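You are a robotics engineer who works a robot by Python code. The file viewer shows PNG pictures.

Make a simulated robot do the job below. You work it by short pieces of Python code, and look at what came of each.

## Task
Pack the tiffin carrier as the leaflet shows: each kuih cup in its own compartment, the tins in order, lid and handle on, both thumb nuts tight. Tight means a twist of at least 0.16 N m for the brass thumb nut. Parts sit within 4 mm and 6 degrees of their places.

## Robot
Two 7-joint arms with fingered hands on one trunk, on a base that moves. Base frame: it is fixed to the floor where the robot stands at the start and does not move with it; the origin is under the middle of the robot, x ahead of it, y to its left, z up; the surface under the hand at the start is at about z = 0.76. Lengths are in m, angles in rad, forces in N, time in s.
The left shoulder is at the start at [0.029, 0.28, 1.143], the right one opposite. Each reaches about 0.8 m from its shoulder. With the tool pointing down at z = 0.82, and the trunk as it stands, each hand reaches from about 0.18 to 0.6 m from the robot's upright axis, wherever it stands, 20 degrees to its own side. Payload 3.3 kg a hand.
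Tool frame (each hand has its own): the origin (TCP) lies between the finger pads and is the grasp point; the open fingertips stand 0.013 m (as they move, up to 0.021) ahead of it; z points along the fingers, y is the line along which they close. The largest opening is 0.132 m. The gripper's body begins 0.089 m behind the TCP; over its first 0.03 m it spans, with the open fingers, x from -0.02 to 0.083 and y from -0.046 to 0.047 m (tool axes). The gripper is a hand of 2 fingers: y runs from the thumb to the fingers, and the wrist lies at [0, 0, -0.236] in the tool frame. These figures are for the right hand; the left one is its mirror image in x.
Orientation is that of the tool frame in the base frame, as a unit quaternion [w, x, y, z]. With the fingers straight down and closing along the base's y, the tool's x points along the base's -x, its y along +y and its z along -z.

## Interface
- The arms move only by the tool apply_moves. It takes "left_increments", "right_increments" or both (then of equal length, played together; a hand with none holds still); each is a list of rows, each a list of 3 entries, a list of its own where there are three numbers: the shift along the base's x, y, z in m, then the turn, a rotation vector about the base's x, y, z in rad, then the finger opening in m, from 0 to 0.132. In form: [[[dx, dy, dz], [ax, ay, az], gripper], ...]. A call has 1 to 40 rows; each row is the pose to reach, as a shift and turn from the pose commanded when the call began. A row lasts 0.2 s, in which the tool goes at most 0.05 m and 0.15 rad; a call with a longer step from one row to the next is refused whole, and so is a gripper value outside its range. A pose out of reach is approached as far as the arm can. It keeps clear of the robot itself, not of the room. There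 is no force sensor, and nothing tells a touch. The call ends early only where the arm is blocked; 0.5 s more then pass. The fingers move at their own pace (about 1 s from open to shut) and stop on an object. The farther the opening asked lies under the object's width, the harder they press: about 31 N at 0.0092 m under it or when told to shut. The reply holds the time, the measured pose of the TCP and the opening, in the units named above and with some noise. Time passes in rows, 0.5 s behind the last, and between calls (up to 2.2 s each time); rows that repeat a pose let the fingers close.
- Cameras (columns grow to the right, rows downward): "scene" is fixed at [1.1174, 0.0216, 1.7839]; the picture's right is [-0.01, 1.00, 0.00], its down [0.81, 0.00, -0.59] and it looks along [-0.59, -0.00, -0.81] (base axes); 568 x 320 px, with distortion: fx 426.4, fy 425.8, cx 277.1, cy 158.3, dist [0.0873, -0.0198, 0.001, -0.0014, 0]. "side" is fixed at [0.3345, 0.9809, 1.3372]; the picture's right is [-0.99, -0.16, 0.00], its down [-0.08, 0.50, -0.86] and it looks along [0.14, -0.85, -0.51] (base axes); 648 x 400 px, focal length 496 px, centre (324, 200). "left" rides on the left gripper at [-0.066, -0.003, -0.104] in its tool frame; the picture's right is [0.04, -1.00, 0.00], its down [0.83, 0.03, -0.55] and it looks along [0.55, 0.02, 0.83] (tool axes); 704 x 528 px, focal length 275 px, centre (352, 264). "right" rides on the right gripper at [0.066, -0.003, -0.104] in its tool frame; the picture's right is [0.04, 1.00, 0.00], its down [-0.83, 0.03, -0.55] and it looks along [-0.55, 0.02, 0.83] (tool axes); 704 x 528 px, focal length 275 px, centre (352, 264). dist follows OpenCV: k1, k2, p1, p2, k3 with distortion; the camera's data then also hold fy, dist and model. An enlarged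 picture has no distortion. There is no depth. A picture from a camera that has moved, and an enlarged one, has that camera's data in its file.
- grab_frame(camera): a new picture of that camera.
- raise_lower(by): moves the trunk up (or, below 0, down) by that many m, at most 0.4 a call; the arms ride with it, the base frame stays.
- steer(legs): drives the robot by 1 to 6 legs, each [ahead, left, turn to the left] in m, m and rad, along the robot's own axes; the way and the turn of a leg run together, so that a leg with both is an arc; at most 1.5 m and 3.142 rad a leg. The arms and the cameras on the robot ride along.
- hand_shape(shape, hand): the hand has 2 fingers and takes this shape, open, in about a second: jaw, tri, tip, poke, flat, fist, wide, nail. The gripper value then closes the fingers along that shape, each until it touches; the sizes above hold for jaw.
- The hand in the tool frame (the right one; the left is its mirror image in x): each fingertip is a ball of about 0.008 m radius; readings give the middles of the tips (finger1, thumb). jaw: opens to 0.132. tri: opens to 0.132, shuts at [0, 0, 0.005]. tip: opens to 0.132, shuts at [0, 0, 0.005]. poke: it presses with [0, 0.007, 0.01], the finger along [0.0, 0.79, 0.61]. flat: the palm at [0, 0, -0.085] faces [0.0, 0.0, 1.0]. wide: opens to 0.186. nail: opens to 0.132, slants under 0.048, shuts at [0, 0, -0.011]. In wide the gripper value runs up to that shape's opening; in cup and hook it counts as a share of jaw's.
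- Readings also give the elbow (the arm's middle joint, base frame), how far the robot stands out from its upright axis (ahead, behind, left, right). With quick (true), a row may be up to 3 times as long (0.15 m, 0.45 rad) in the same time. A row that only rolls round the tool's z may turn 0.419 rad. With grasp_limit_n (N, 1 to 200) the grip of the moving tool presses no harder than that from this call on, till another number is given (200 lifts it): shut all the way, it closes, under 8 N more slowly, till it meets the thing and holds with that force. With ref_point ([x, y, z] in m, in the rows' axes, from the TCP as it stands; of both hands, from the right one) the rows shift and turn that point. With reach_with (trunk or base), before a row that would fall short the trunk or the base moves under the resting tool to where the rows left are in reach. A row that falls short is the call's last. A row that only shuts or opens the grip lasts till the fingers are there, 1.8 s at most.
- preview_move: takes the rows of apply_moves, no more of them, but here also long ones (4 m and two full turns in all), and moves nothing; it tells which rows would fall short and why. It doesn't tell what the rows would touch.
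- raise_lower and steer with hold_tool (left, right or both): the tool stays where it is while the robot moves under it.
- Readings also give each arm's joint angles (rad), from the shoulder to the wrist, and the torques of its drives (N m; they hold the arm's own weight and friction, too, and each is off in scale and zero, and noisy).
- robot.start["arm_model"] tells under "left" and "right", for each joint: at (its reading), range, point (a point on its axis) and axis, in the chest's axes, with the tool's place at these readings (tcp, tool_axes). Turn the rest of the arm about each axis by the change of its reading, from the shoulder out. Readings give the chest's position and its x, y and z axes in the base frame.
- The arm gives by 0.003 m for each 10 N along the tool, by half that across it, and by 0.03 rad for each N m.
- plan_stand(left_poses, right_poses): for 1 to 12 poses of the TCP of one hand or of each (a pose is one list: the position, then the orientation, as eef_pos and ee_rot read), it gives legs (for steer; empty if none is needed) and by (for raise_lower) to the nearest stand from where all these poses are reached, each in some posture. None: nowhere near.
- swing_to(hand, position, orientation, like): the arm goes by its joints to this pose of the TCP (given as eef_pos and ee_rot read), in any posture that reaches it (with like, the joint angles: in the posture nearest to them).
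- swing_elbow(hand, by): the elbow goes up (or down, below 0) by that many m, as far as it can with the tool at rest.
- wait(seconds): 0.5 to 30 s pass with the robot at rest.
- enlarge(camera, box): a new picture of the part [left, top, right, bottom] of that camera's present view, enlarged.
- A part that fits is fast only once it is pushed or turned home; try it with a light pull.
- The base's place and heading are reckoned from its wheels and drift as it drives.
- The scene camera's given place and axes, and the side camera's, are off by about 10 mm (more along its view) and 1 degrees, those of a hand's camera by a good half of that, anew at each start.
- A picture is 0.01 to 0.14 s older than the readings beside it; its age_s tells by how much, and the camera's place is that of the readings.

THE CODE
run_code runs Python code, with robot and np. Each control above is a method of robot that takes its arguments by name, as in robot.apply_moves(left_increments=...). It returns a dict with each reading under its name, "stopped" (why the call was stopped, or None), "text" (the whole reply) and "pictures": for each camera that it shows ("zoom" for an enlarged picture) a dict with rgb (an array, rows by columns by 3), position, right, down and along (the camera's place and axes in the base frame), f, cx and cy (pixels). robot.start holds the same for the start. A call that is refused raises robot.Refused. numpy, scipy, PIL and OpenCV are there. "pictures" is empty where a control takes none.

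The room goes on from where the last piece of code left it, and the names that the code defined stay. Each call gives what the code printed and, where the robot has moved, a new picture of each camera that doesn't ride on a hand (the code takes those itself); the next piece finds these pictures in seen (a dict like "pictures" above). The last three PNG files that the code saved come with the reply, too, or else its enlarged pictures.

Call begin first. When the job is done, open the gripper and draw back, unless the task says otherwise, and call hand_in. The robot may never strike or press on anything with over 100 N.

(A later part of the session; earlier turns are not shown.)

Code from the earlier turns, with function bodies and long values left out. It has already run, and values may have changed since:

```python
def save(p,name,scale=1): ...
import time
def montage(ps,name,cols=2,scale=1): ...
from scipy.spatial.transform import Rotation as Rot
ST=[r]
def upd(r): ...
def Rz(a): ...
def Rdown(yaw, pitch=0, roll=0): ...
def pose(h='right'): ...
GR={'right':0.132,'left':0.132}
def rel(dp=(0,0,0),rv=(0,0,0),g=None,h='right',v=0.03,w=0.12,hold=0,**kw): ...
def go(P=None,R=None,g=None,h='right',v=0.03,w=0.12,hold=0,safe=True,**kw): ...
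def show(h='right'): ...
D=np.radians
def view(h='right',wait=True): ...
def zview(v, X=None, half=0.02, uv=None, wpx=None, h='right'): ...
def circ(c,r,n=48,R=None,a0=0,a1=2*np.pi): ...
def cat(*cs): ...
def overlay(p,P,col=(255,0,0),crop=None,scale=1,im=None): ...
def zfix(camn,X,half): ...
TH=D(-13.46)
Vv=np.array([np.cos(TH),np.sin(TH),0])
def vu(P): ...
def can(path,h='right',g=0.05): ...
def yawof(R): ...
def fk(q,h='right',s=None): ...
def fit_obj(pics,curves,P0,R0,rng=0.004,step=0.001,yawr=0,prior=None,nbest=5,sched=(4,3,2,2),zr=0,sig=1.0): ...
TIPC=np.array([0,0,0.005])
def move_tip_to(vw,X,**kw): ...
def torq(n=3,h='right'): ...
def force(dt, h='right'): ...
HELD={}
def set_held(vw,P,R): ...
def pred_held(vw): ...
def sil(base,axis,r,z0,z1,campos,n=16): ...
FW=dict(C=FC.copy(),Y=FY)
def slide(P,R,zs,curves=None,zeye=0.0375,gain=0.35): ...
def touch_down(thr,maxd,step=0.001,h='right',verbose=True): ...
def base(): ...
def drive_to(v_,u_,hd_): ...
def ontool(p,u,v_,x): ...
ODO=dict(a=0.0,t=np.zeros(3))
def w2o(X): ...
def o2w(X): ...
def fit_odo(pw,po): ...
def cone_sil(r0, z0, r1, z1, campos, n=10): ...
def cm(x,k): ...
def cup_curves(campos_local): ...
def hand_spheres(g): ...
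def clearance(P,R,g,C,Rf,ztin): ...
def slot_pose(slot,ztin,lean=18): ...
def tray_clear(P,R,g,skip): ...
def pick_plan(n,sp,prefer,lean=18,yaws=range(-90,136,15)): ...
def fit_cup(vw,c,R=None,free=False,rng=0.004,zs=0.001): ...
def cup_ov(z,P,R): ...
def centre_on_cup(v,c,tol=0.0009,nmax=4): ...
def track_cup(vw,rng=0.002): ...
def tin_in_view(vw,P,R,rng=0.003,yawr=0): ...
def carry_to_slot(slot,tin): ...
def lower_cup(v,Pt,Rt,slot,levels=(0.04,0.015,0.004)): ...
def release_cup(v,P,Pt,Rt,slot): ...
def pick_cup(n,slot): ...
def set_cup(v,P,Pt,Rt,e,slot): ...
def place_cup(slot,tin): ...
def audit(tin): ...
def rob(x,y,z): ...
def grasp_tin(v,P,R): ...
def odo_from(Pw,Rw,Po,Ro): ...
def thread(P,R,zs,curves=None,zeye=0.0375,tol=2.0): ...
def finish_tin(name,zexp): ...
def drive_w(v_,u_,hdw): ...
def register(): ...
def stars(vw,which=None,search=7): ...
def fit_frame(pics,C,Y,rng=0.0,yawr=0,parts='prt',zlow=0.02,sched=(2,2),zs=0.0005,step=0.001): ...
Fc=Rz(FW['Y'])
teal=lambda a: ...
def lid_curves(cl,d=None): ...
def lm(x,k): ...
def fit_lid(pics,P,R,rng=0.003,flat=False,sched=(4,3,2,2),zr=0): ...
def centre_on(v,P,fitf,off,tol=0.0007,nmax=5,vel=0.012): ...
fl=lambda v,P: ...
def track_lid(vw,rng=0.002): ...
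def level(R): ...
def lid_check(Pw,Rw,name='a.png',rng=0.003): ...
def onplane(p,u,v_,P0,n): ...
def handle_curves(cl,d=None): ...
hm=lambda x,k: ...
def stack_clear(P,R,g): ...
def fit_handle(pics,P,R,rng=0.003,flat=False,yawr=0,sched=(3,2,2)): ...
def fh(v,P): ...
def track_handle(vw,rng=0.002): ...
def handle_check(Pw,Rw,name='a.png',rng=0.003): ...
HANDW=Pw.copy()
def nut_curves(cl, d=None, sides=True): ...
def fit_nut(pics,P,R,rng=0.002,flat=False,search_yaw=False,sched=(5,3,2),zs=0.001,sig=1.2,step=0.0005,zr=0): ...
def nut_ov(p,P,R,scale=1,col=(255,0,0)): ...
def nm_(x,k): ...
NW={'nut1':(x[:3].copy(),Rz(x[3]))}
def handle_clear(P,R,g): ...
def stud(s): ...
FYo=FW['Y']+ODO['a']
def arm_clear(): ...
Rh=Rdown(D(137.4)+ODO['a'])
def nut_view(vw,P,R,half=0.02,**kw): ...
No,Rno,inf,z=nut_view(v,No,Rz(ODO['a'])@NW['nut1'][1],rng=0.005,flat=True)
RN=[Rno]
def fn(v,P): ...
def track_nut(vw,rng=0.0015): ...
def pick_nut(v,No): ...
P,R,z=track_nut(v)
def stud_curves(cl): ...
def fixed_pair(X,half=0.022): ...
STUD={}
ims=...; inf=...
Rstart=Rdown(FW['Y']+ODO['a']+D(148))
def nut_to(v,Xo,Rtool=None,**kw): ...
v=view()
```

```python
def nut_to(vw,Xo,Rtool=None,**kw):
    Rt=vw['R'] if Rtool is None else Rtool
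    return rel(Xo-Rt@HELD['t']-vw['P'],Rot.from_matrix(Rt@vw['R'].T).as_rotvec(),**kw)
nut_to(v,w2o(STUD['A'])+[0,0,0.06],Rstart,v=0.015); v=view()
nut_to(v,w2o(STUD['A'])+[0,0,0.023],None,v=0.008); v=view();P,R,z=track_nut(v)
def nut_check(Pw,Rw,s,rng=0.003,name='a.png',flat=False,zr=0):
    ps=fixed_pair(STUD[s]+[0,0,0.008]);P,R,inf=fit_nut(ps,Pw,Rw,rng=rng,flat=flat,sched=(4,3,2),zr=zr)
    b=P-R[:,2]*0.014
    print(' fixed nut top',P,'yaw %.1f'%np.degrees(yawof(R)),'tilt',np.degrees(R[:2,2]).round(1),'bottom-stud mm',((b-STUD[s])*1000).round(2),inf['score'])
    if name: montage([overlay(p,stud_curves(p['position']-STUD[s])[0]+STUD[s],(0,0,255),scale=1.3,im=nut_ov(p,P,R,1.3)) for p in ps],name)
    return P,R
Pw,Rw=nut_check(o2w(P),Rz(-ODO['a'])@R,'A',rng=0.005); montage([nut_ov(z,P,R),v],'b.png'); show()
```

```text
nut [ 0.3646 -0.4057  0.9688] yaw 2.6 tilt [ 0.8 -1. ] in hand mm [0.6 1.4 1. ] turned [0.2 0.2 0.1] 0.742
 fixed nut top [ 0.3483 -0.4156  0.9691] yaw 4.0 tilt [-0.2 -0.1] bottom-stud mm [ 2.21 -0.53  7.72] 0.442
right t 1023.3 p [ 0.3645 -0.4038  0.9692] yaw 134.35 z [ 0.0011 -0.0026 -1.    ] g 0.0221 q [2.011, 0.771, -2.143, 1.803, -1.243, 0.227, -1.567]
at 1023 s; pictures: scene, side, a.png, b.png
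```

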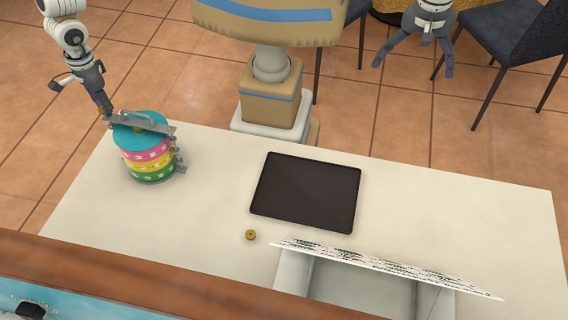

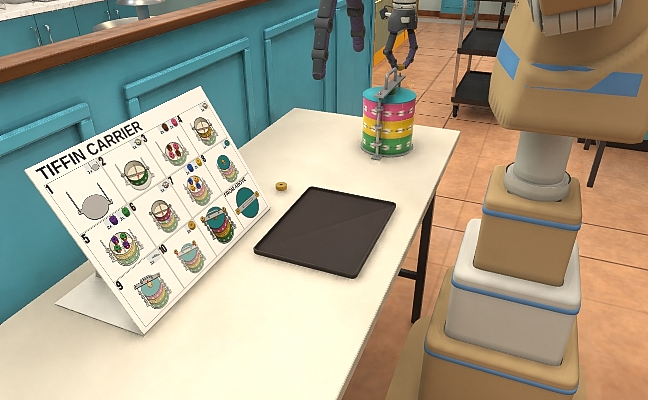

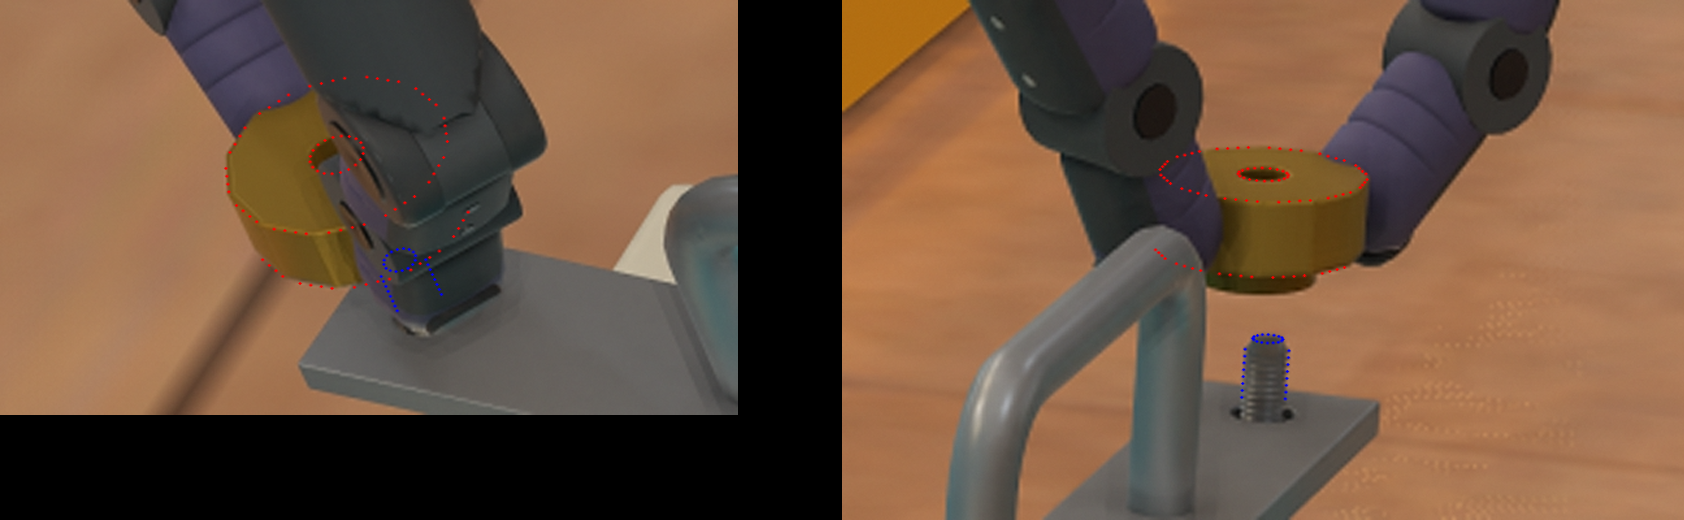

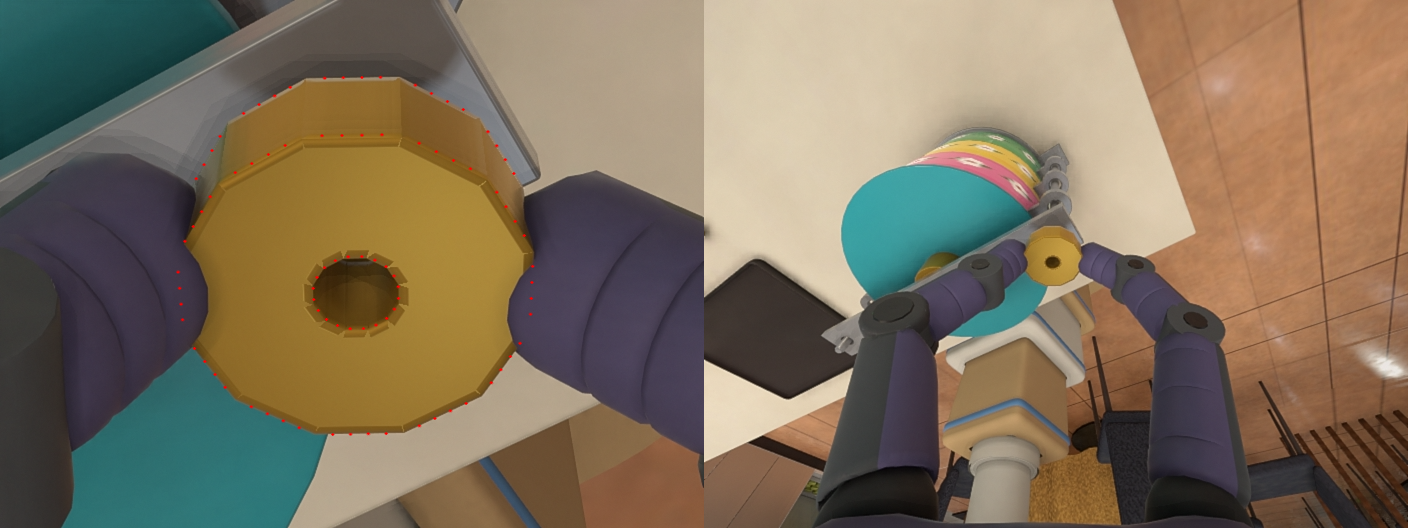

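```python
def nut_align(Pw,Rw,s,gap=0.0015,tol=0.00035,n=10):
    for i in range(n):
        b=Pw-Rw[:,2]*0.014-STUD[s]; e=np.array([0,0,gap])-b
        if np.linalg.norm(e[:2])<tol and abs(e[2])<0.0008: break
        d=e*np.array([0.6,0.6,0.7]) if i<2 else e*0.45
        rel(Rz(ODO['a'])@d,v=0.003);upd(robot.wait(seconds=0.5));Pw,Rw=nut_check(Pw+d,level(Rw),s,rng=0.002)
    return Pw,Rw
Pw,Rw=nut_align(Pw,Rw,'A')
def nut_down(Pw,Rw,s,thr=1.0,n=10):
    T0=torq(3)
    for i in range(n):
        b=Pw-Rw[:,2]*0.014-STUD[s]
        d=np.r_[-b[:2]*0.3,-0.0006];rel(d);F=force(torq(2)-T0);print('F',F.round(2),end='');Pw,Rw=nut_check(Pw+d,level(Rw),s,rng=0.0015)
        if F[2]>thr: break
    return Pw,Rw,T0
Pw,Rw,T0=nut_down(Pw,Rw,'A')
```

```text
fixed nut top [ 0.3462 -0.4148  0.9657] yaw 0.3 tilt [-0.9 -0.2] bottom-stud mm [0.26 0.21 4.4 ] 0.435
 fixed nut top [ 0.3465 -0.4143  0.9637] yaw 2.7 tilt [-1.1 -0.2] bottom-stud mm [0.67 0.71 2.41] 0.435
 fixed nut top [ 0.3468 -0.4155  0.9634] yaw 2.5 tilt [-0.2 -0.6] bottom-stud mm [ 0.77 -0.39  2.02] 0.435
 fixed nut top [ 0.3459 -0.4148  0.9628] yaw 2.0 tilt [-0.2 -0.8] bottom-stud mm [-0.16  0.34  1.51] 0.445
 fixed nut top [ 0.3459 -0.4148  0.9629] yaw 2.4 tilt [-0.4 -0.7] bottom-stud mm [-0.09  0.34  1.53] 0.444
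 fixed nut top [ 0.3459 -0.4149  0.9629] yaw 1.6 tilt [ 0.1 -0.7] bottom-stud mm [-0.21  0.31  1.53] 0.439
 fixed nut top [ 0.3461 -0.4151  0.9624] yaw 1.9 tilt [-0.1 -0.7] bottom-stud mm [0.05 0.04 1.06] 0.456
F [ 0.1  -0.02  0.02] fixed nut top [ 0.3453 -0.4154  0.9619] yaw 2.7 tilt [-0.3 -0.7] bottom-stud mm [-0.76 -0.23  0.59] 0.453
F [ 0.05  0.   -0.19] fixed nut top [ 0.3465 -0.4156  0.9615] yaw 1.8 tilt [-1.1 -0.7] bottom-stud mm [ 0.65 -0.45  0.19] 0.443
F [ 0.05 -0.01 -0.21] fixed nut top [ 0.3459 -0.415   0.9606] yaw 2.6 tilt [-0.  -0.6] bottom-stud mm [-0.22  0.1  -0.7 ] 0.435
F [ 0.04  0.01 -0.26] fixed nut top [ 0.3461 -0.4153  0.9602] yaw 3.0 tilt [-0.2 -0.6] bottom-stud mm [ 0.   -0.12 -1.13] 0.441
F [ 0.02 -0.03  0.03] fixed nut top [ 0.346  -0.4153  0.9602] yaw 2.7 tilt [-0.5 -0.7] bottom-stud mm [ 0.06 -0.14 -1.13] 0.447
F [0.02 0.07 0.16] fixed nut top [ 0.3464 -0.4159  0.9594] yaw 0.2 tilt [ 0.4 -0.9] bottom-stud mm [ 0.19 -0.67 -1.97] 0.455
F [ 0.01 -0.03 -0.06] fixed nut top [ 0.3457 -0.4148  0.9587] yaw 2.9 tilt [-0.6 -0.7] bottom-stud mm [-0.29  0.4  -2.62] 0.456
F [ 0.03 -0.01 -0.23] fixed nut top [ 0.3456 -0.4148  0.9587] yaw 2.5 tilt [-0.4 -0.7] bottom-stud mm [-0.42  0.35 -2.65] 0.446
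F [ 0.04 -0.03 -0.16] fixed nut top [ 0.3459 -0.415   0.9583] yaw 2.8 tilt [-0.2 -0.6] bottom-stud mm [-0.2   0.11 -3.07] 0.445
F [-0.16 -0.43 -0.13] fixed nut top [ 0.3461 -0.4146  0.9576] yaw 1.9 tilt [-0.8 -0.1] bottom-stud mm [ 0.17  0.39 -3.72] 0.448
at 1047 s; pictures: scene, side, a.png
```

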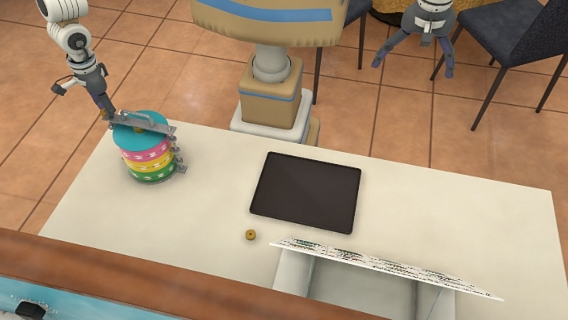

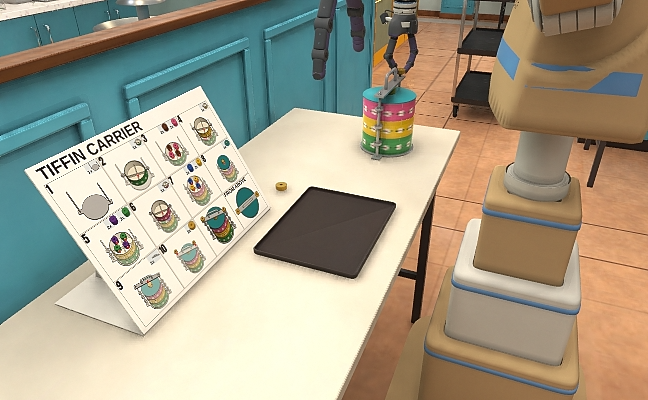

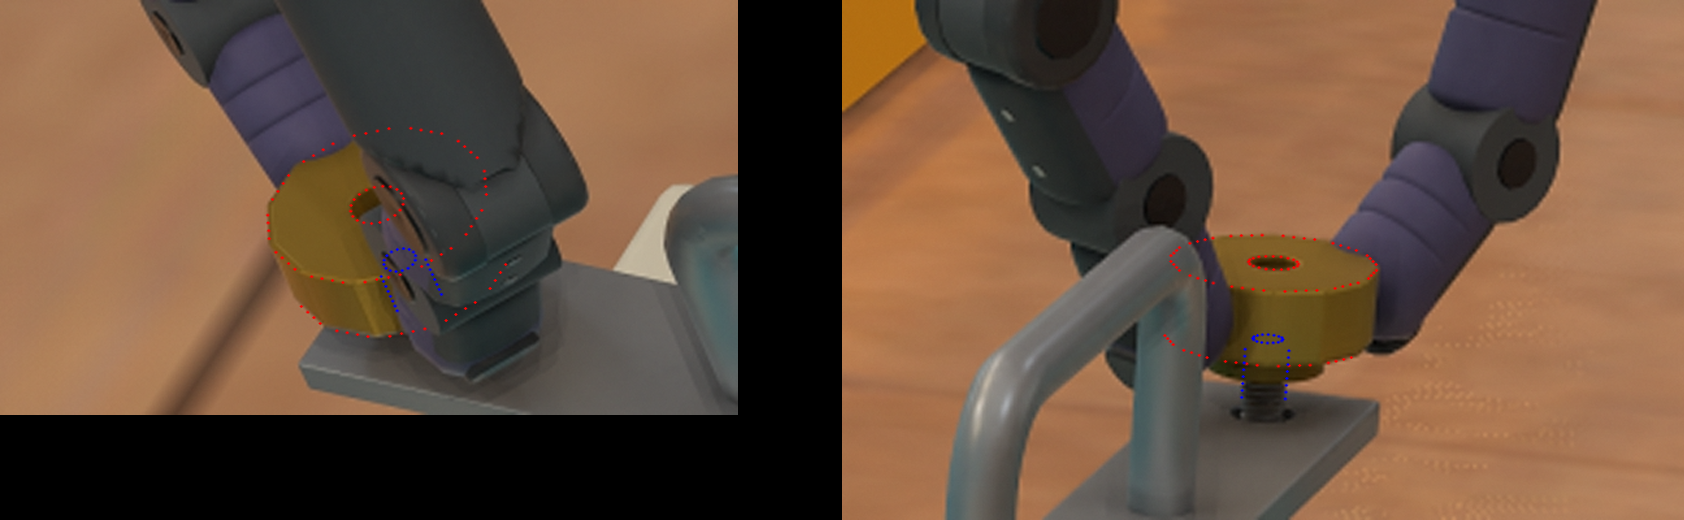

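```python
Pw,Rw,T0=nut_down(Pw,Rw,'A',thr=1.5,n=8); print(ST[0]['right_joint torques'])
```

```text
F [-0.11  0.15 -2.05] fixed nut top [ 0.3461 -0.415   0.9565] yaw 2.5 tilt [-0.6 -0.1] bottom-stud mm [ 0.15  0.   -4.88] 0.448
F [2.45 1.25 1.49] fixed nut top [ 0.3462 -0.415   0.9565] yaw 0.6 tilt [-0.2 -0.1] bottom-stud mm [ 0.17 -0.03 -4.87] 0.45
F [2.35 1.14 3.95] fixed nut top [ 0.3461 -0.4151  0.9564] yaw 1.4 tilt [-0.4 -0.1] bottom-stud mm [ 0.1  -0.07 -4.89] 0.457
[11.3, -2.61, 4.12, -0.66, -0.57, 0.33, 0.03]
at 1053 s; pictures: scene, side, a.png
```

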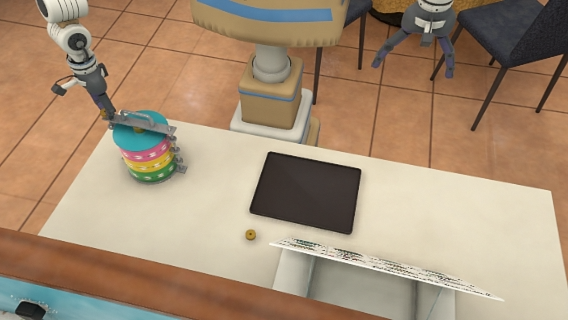

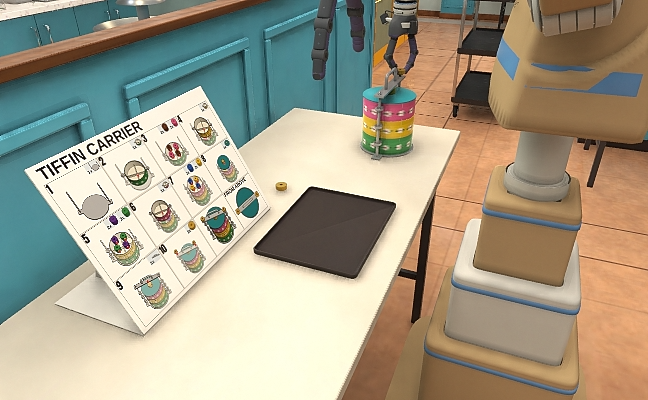

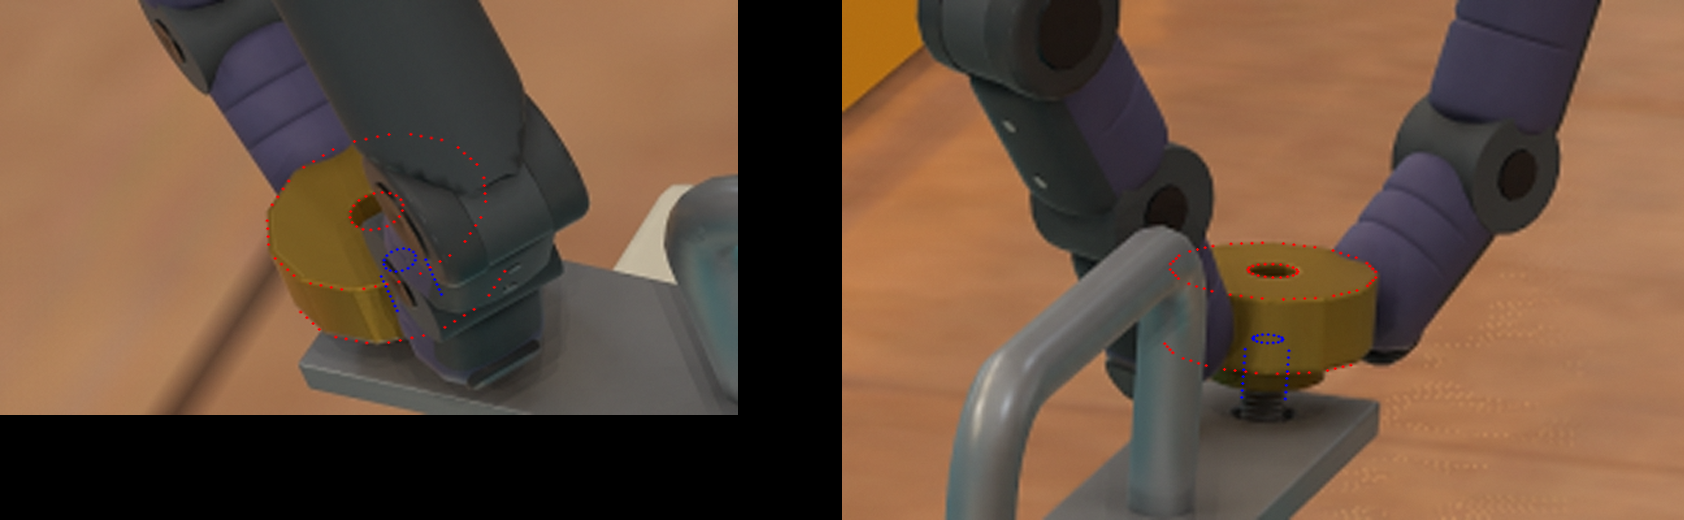

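```python
Tb=T0.copy()
def turn(deg,dp=(0,0,0),hold=0):
    ref=pose()[1]@HELD['t']; n=max(1,int(np.ceil(abs(deg)/7.5)))
    rows=[[list(map(float,np.array(dp)*k/n)),[0,0,float(D(deg)*k/n)],float(GR['right'])] for k in list(range(1,n+1))+[n]*hold]
    return upd(robot.apply_moves(right_increments=rows,ref_point=list(map(float,ref))))
def hyaw(): return np.degrees(yawof(pose()[1])-FW['Y']-ODO['a'])-90
def sense(n=2):
    T=torq(n);return force(T-Tb),T[6]
def relief(F,fz=1.0,k=0.00012): return np.clip((F-np.array([0,0,fz]))*np.array([k,k,k*1.5]),-0.0005,0.0005)
F,t7=sense();print(F,t7,Tb[6],hyaw())
rel(relief(F));F,t7=sense();print(F,t7)
for i in range(7):
    turn(-15,relief(F)+[0,0,-0.00005]);F,t7=sense();print('hand %.0f'%hyaw(),'F',F.round(1),'t7 %.3f'%t7,end='')
    Pw,Rw=nut_check(Pw,Rz(D(-15))@level(Rw),'A',rng=0.001)
    if abs(t7-Tb[6])>0.15 or np.linalg.norm(F[:2])>4: break
v=view();P,R,z=track_nut(v);montage([nut_ov(z,P,R),v],'b.png')
```

```text
[2.2932 1.1039 3.911 ] 0.04 0.02333333333333333 58.078782937092654
[0.8303 2.2572 4.1611] 0.025
hand 43 F [0.2 1.2 1.6] t7 0.040 fixed nut top [ 0.3461 -0.415   0.9564] yaw -12.6 tilt [-0.  0.] bottom-stud mm [-0.05 -0.01 -4.9 ] 0.461
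hand 28 F [-0.1  0.9  0.9] t7 0.040 fixed nut top [ 0.3461 -0.4149  0.9564] yaw -26.4 tilt [0.2 0.1] bottom-stud mm [-0.08  0.03 -4.94] 0.47
hand 13 F [-0.1 -0.1  0.7] t7 0.045 fixed nut top [ 0.3461 -0.415   0.9563] yaw -42.7 tilt [0.2 0.1] bottom-stud mm [-0.08 -0.08 -5.02] 0.612
hand -2 F [-0.1  0.3  1.2] t7 0.045 fixed nut top [ 0.3461 -0.4151  0.9563] yaw -58.3 tilt [ 0.2 -0.1] bottom-stud mm [-0.07 -0.06 -5.06] 0.607
hand -17 F [ 2.4  1.2 -0.8] t7 0.050 fixed nut top [ 0.346  -0.4151  0.9562] yaw -72.7 tilt [ 0.4 -0. ] bottom-stud mm [-0.16 -0.05 -5.1 ] 0.597
hand -32 F [0.9 0.4 3.7] t7 0.060 fixed nut top [ 0.3461 -0.415   0.9562] yaw -87.3 tilt [ 0.8 -0.4] bottom-stud mm [-0.25  0.05 -5.1 ] 0.56
hand -47 F [-0.8  1.2 -3.1] t7 0.065 fixed nut top [ 0.346  -0.4151  0.9561] yaw -102.8 tilt [ 0.6 -0. ] bottom-stud mm [-0.26 -0.09 -5.2 ] 0.557
 nut [ 0.3629 -0.4062  0.956 ] yaw -101.0 tilt [0.2 0.2] in hand mm [0.7 1.1 1.1] turned [-1.3 -0.9  1.4] 0.825
at 1069 s; pictures: scene, side, a.png, b.png
```

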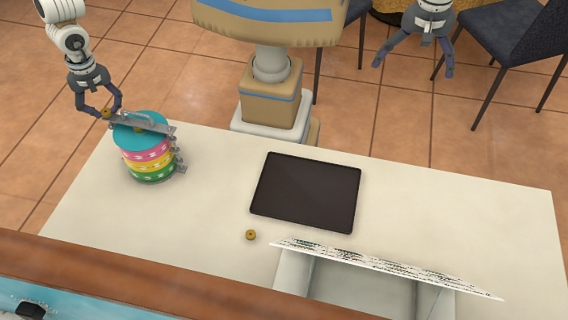

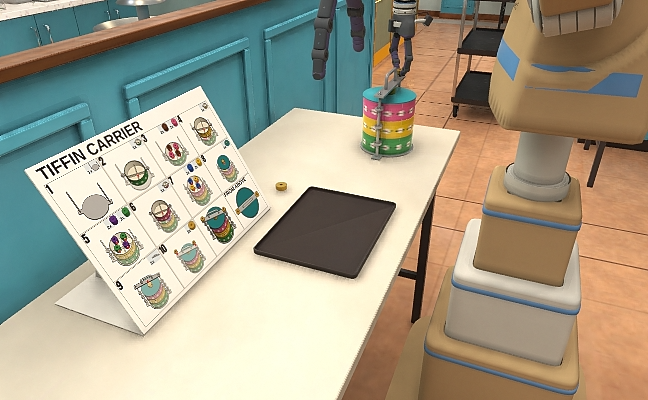

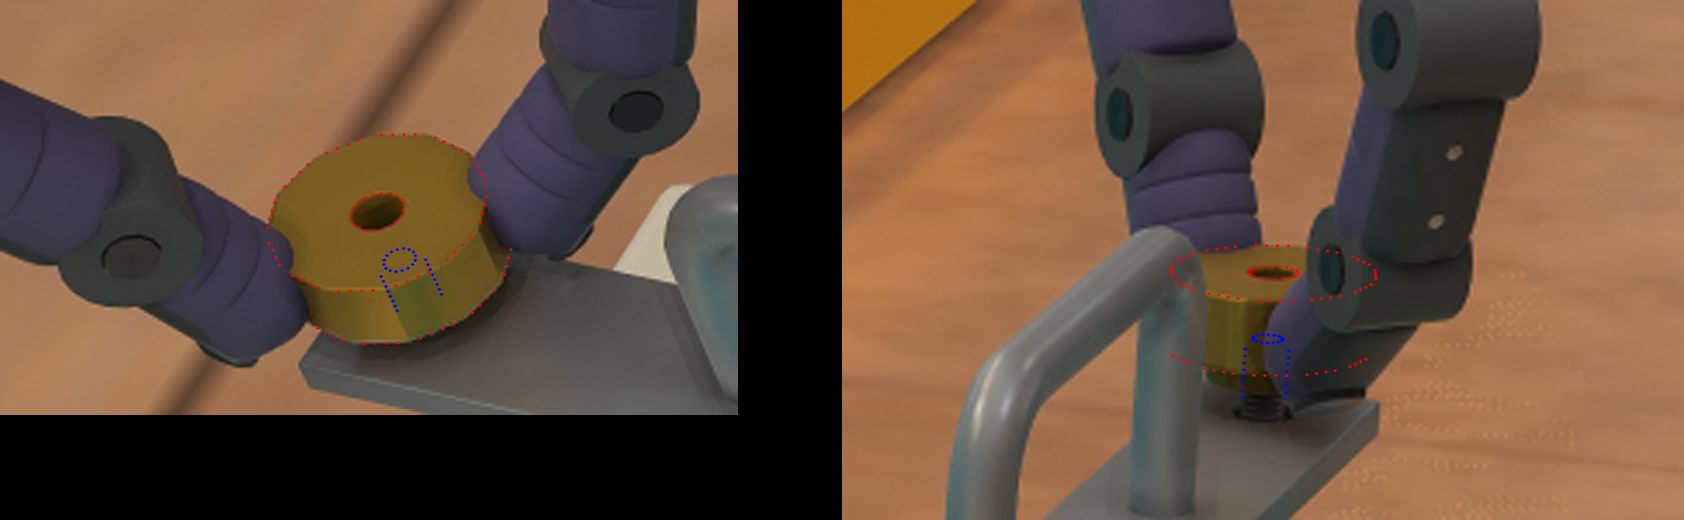

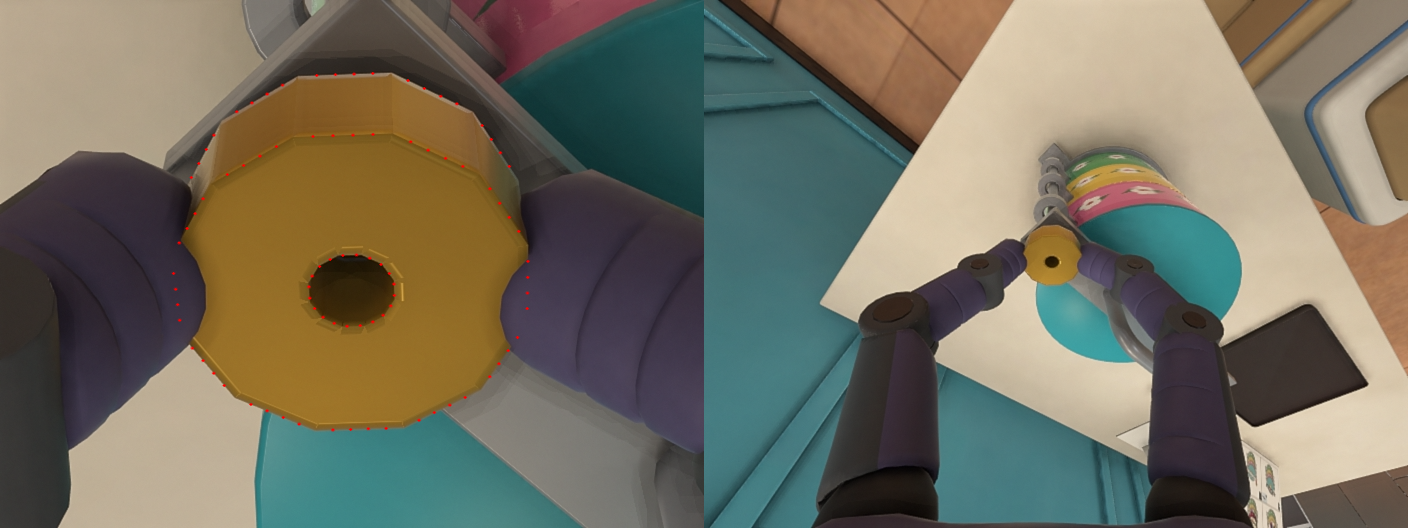

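```python
NS={'A':dict(P=Pw.copy(),yaw=yawof(Rw))}
def nut_fixed(s,name=None):
    n=NS[s];ps=fixed_pair(STUD[s]+[0,0,0.008])
    cs=[nut_curves(Rz(n['yaw']).T@(p['position']-n['P'])) for p in ps];R0=Rz(n['yaw'])
    P,R,inf=fit_obj(ps,lambda k:cs[k],n['P'],R0,rng=0.001,step=0.0005,zr=0.0008,prior=lambda x:x[3:5]/0.001,sched=(3,2,2),nbest=3,sig=1.2)
    n['P']=P
    if name: montage([nut_ov(p,P,R,1.3) for p in ps],name)
    return P,R,inf
def regrip(s,start=55,depth=0.0028,force_n=12):
    global Tb
    n=NS[s]
    rel(g=0.037,hold=2)
    # hand turn that faces two flats, at or just under the wanted start
    rel_flat=(np.degrees(n['yaw']-FW['Y'])+15)%30
    tgt=start-((start-rel_flat)%30)
    Xo=w2o(n['P']);Rt=Rdown(FW['Y']+ODO['a']+D(90+tgt));p0,R0_=pose()
    rel([0,0,0],Rot.from_matrix(Rt@R0_.T).as_rotvec(),w=0.14)
    P=Xo;R=Rz(n['yaw']+ODO['a']);tot=0
    for i in range(6):
        v=view();P,R,inf,z=nut_view(v,P,Rz(yawof(R)),rng=0.003 if i==0 else 0.0015,flat=True,zs=0.0006)
        if inf['score']<0.5: save(z,'b.png');raise RuntimeError('nut fit')
        e=P-[0,0,depth]-(v['P']+v['R']@(TIPC+[0.0003,0.0005,0]));el=v['R'].T@e
        if abs(el[0])<0.0005 and abs(el[1])<0.0008 and abs(el[2])<0.0006: break
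        rel(e*(0.7 if i==0 else 0.5))
    n['yaw']=yawof(R)-ODO['a'];ODO['t']=ODO['t']+np.r_[(P-Xo)[:2],0]*0.5
    set_held(v,P,R);Tb=torq(2)
    r=rel(g=0.0,hold=3,grasp_limit_n=force_n);F,t7=sense()
    if np.linalg.norm(F)>1.5: rel(relief(F,0));F,t7=sense()
    return tgt,r['right_gripper_width'],F,el
def stroke(s,start=58,end=-55,step=22,tstop=0.07,depth=0.0028,force_n=12,maxdeg=999):
    tgt,w,F,el=regrip(s,start,depth,force_n);tot=min(tgt-end,maxdeg);k=int(np.ceil(tot/step));done=0;ts=[];fm=0;n=NS[s]
    for i in range(k):
        turn(-tot/k,relief(F,0.5)+[0,0,-0.001*tot/k/360]);done+=tot/k;F,t7=sense();ts.append(round(t7,3));fm=max(fm,np.linalg.norm(F[:2]))
        if t7>0.05+tstop or np.linalg.norm(F[:2])>5: break
    n['yaw']-=D(done);n['P']=n['P']-[0,0,0.001*done/360];P,R,inf=nut_fixed(s,'a.png')
    print('stroke from %.0f by %.0f w %.4f'%(tgt,done,w),'t7',ts,'maxF %.1f'%fm,'top %.5f'%P[2],'xy',((P-STUD[s])[:2]*1000).round(1),'dyaw %.1f'%np.degrees(yawof(R)-n['yaw']),inf['score'])
    return done<tot-1e-6 or t7>0.05+tstop
t0=time.time()
for i in range(3):
    if stroke('A'): break
print(time.time()-t0)
```

```text
stroke from 47 by 102 w 0.0207 t7 [np.float64(0.045), np.float64(0.045), np.float64(0.035), np.float64(0.06), np.float64(0.035)] maxF 2.5 top 0.95578 xy [-0.2 -0.1] dyaw 363.2 0.481
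stroke from 36 by 91 w 0.0215 t7 [np.float64(0.045), np.float64(0.045), np.float64(0.05), np.float64(0.055), np.float64(0.035)] maxF 2.1 top 0.95550 xy [-0.2 -0.2] dyaw 2.3 0.508
stroke from 38 by 93 w 0.0220 t7 [np.float64(0.03), np.float64(0.035), np.float64(0.035), np.float64(0.04), np.float64(0.045)] maxF 2.6 top 0.95535 xy [-0.2 -0.1] dyaw 1.9 0.482
116.30993366241455
at 1139 s; pictures: scene, side, a.png
```

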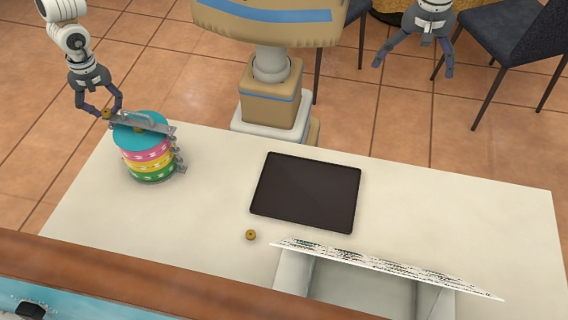

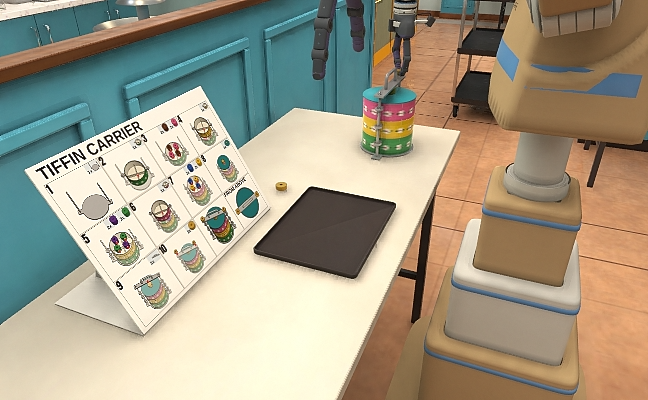

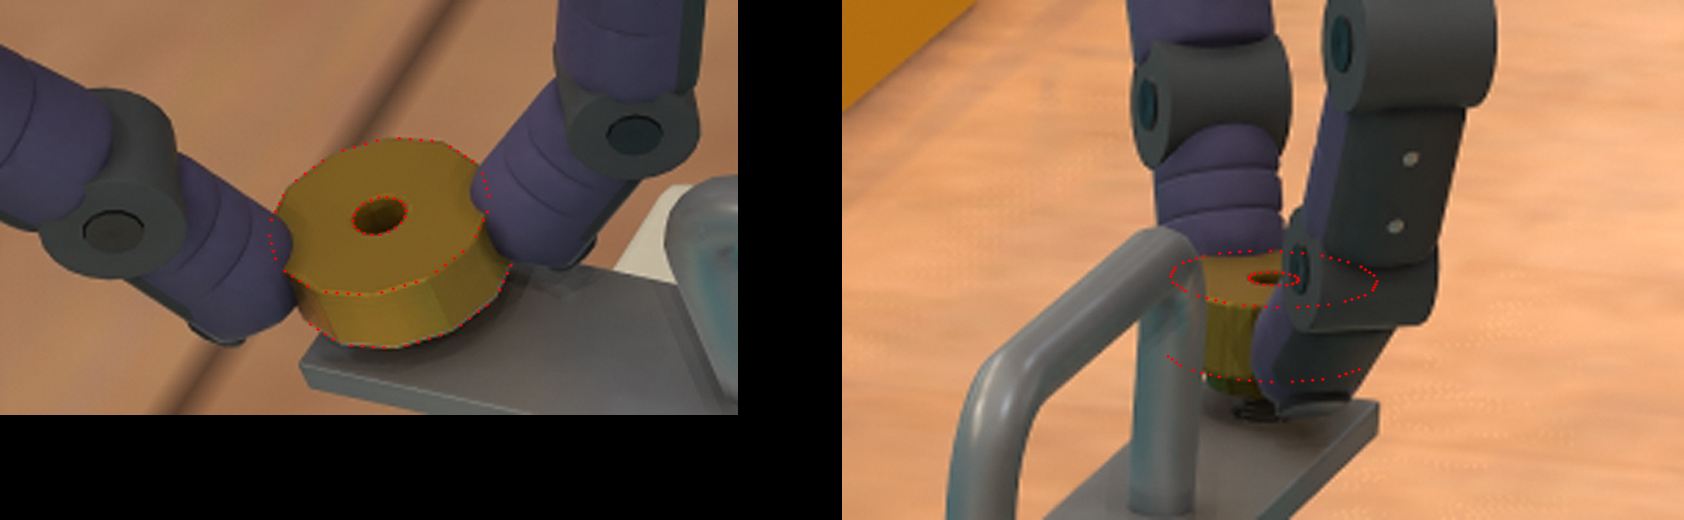

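```python
import builtins
def fmt(ts): return [float(t) for t in ts]
np.set_printoptions(legacy='1.25')
for i in range(6):
    if stroke('A'): break
```

```text
stroke from 37 by 92 w 0.0211 t7 [0.055, 0.025, 0.04, 0.045, 0.04] maxF 2.4 top 0.95513 xy [-0.1 -0.1] dyaw 2.2 0.511
stroke from 37 by 92 w 0.0230 t7 [0.05, 0.045, 0.05, 0.05, 0.055] maxF 2.0 top 0.95473 xy [-0.2 -0.2] dyaw 361.5 0.486
stroke from 37 by 92 w 0.0222 t7 [0.06, 0.045, 0.045, 0.055, 0.055] maxF 3.0 top 0.95453 xy [-0.1 -0.2] dyaw 2.5 0.504
stroke from 37 by 92 w 0.0235 t7 [0.06, 0.04, 0.06, 0.02, 0.055] maxF 2.1 top 0.95435 xy [-0.1 -0.1] dyaw 2.3 0.495
stroke from 38 by 93 w 0.0245 t7 [0.045, 0.05, 0.055, 0.05, 0.045] maxF 3.2 top 0.95399 xy [-0.2 -0.2] dyaw 1.8 0.512
stroke from 38 by 93 w 0.0228 t7 [0.055, 0.045, 0.06, 0.04, 0.05] maxF 2.2 top 0.95380 xy [-0.1 -0.1] dyaw 362.3 0.512
at 1275 s; pictures: scene, side, a.png
```

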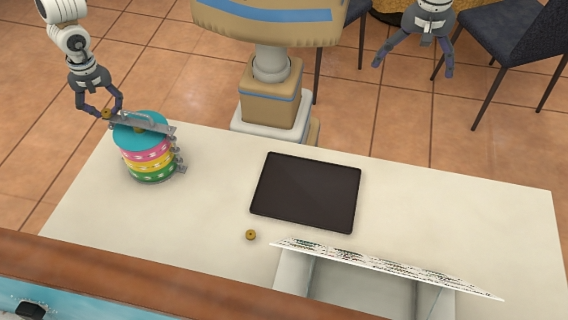

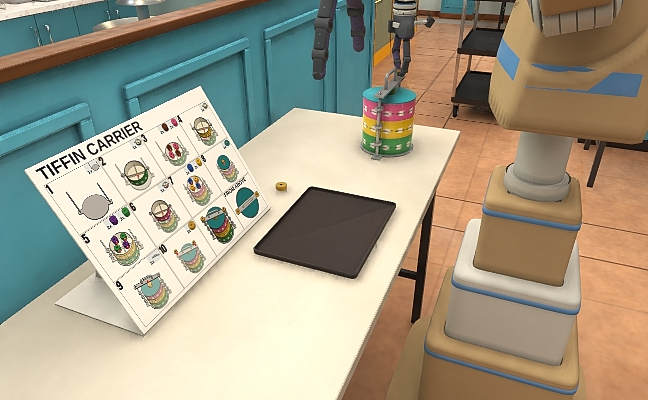

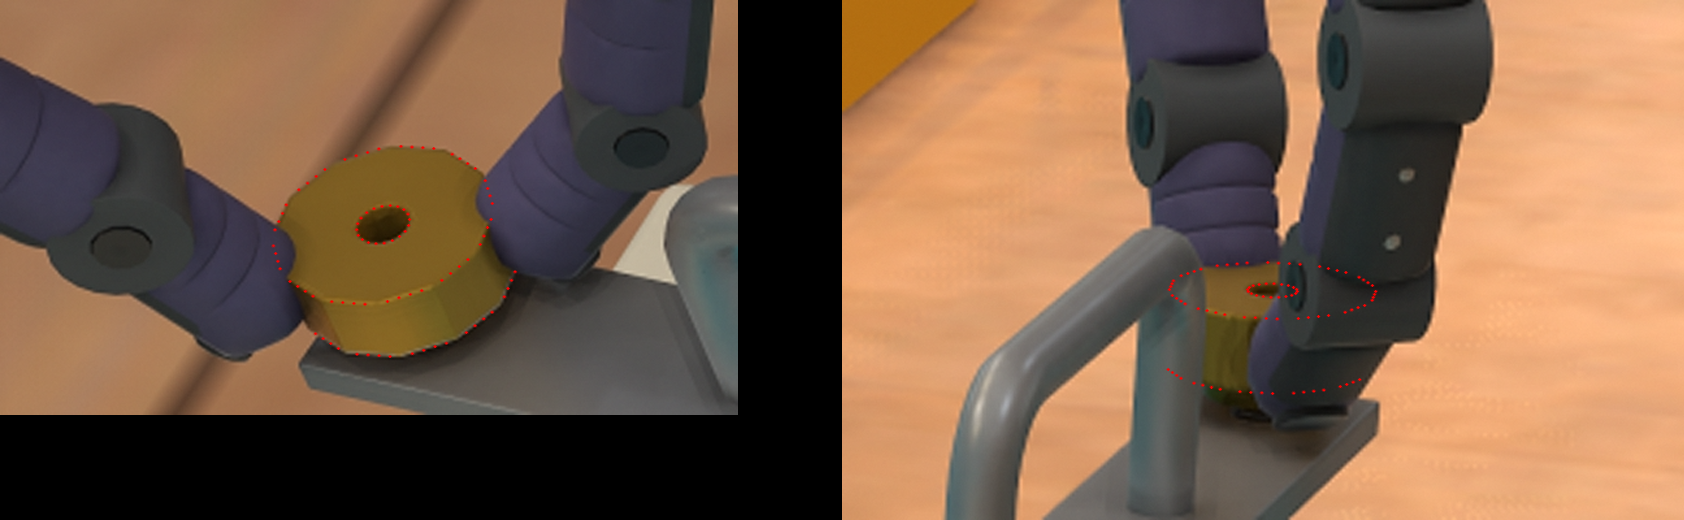

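```python
for i in range(9):
    if NS['A']['P'][2]<0.9519: break
    if stroke('A',start=50,end=-47,depth=0.0026): break
```

```text
stroke from 38 by 85 w 0.0222 t7 [0.06, 0.04, 0.06, 0.04] maxF 2.8 top 0.95364 xy [-0.2 -0.1] dyaw 2.5 0.538
stroke from 46 by 93 w 0.0228 t7 [0.05, 0.04, 0.05, 0.05, 0.035] maxF 2.5 top 0.95335 xy [-0.3 -0.1] dyaw 3.0 0.532
stroke from 45 by 92 w 0.0213 t7 [0.035, 0.025, 0.035, 0.045, 0.05] maxF 0.9 top 0.95318 xy [-0.1 -0. ] dyaw 2.4 0.539
stroke from 46 by 93 w 0.0220 t7 [0.045, 0.035, 0.035, 0.04, 0.045] maxF 1.4 top 0.95286 xy [-0.2 -0.1] dyaw 362.2 0.529
stroke from 45 by 92 w 0.0234 t7 [0.04, 0.07, 0.035, 0.055, 0.04] maxF 2.6 top 0.95262 xy [-0.2 -0.1] dyaw 3.6 0.561
stroke from 46 by 74 w 0.0215 t7 [0.06, 0.03, 0.09, 0.185] maxF 2.6 top 0.95251 xy [-0.2 -0. ] dyaw 8.2 0.573
at 1395 s; pictures: scene, side, a.png
```

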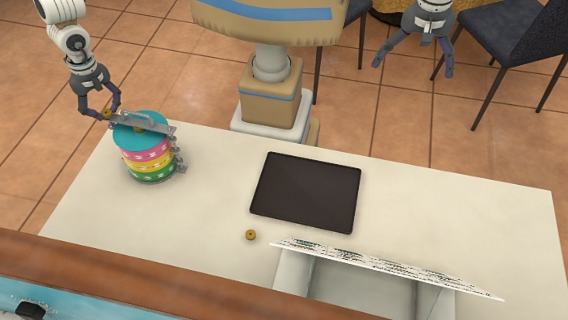

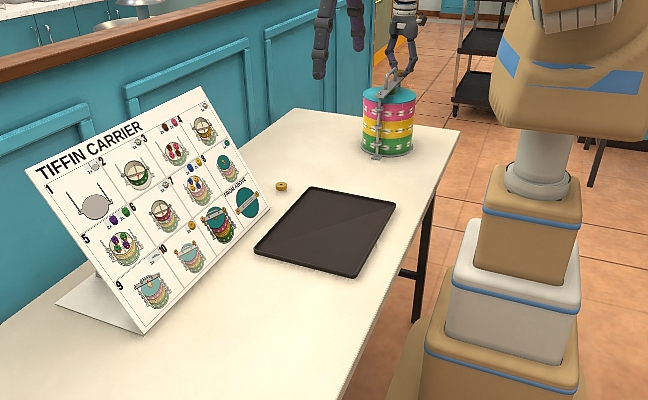

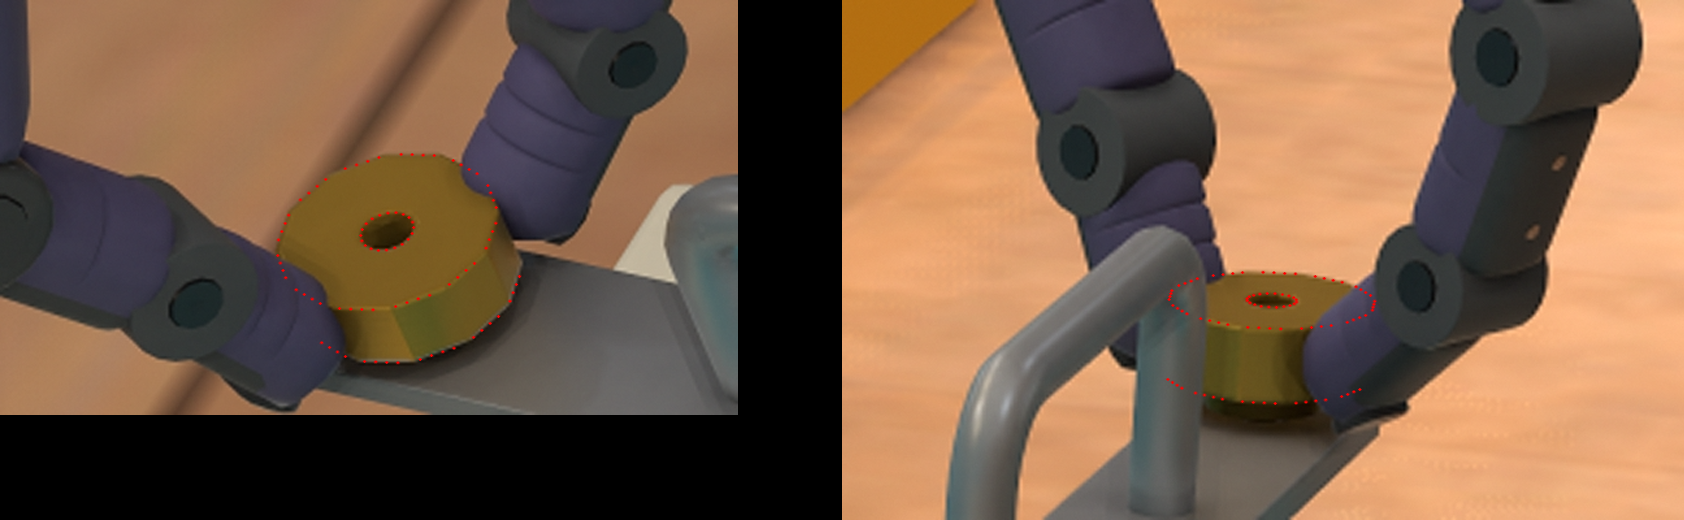

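```python
rel(g=0.038,hold=3); rel([0,0,0.075],v=0.012)
P,R,inf=nut_fixed('A','b.png'); NS['A']['yaw']=yawof(R); print(P,np.degrees(yawof(R)),inf)
Pw,Rw=handle_check(HANDW,Fc,name='c.png')
go(rob(0.38,-0.27,1.04),Rdown(D(60)))
drive_w(0.105,0.27,TH)
No=w2o(NW['nut2'][0]);print(vu(NW['nut2'][0]))
for y in [1.4,31.4,61.4]:
    Rh=Rdown(D(y)+ODO['a']);LEFT=[]
    print(y,'leaflet',tray_clear(No,Rh,0.04,None),can([(np.r_[No[:2],0.92],Rh),(No-[0,0,0.003],Rh),(np.r_[No[:2],0.9],Rh)])[:200])
```

```text
[ 0.3459 -0.415   0.9525] 11.831458297082706 {'n': 164, 'med': 0.43701852288481613, 'inl': 0.7804878048780488, 'tot': 176, 'score': 0.755}
 fixed handle [ 0.3684 -0.3306  0.9373] yaw -15.18 tilt [0.01 0.04] holes mm [ -0.7   0.4 174.7  -0.5   0.4 174.6] 0.636
base v,u [0.1039 0.2725] hd -11.86
[0.598  0.1025]
1.4 leaflet -0.03625859174893737 every row is in reach
31.4 leaflet -0.04746162692873048 every row is in reach
61.4 leaflet -0.05450127860471983 every row is in reach
at 1402 s; pictures: scene, side, b.png, c.png
```

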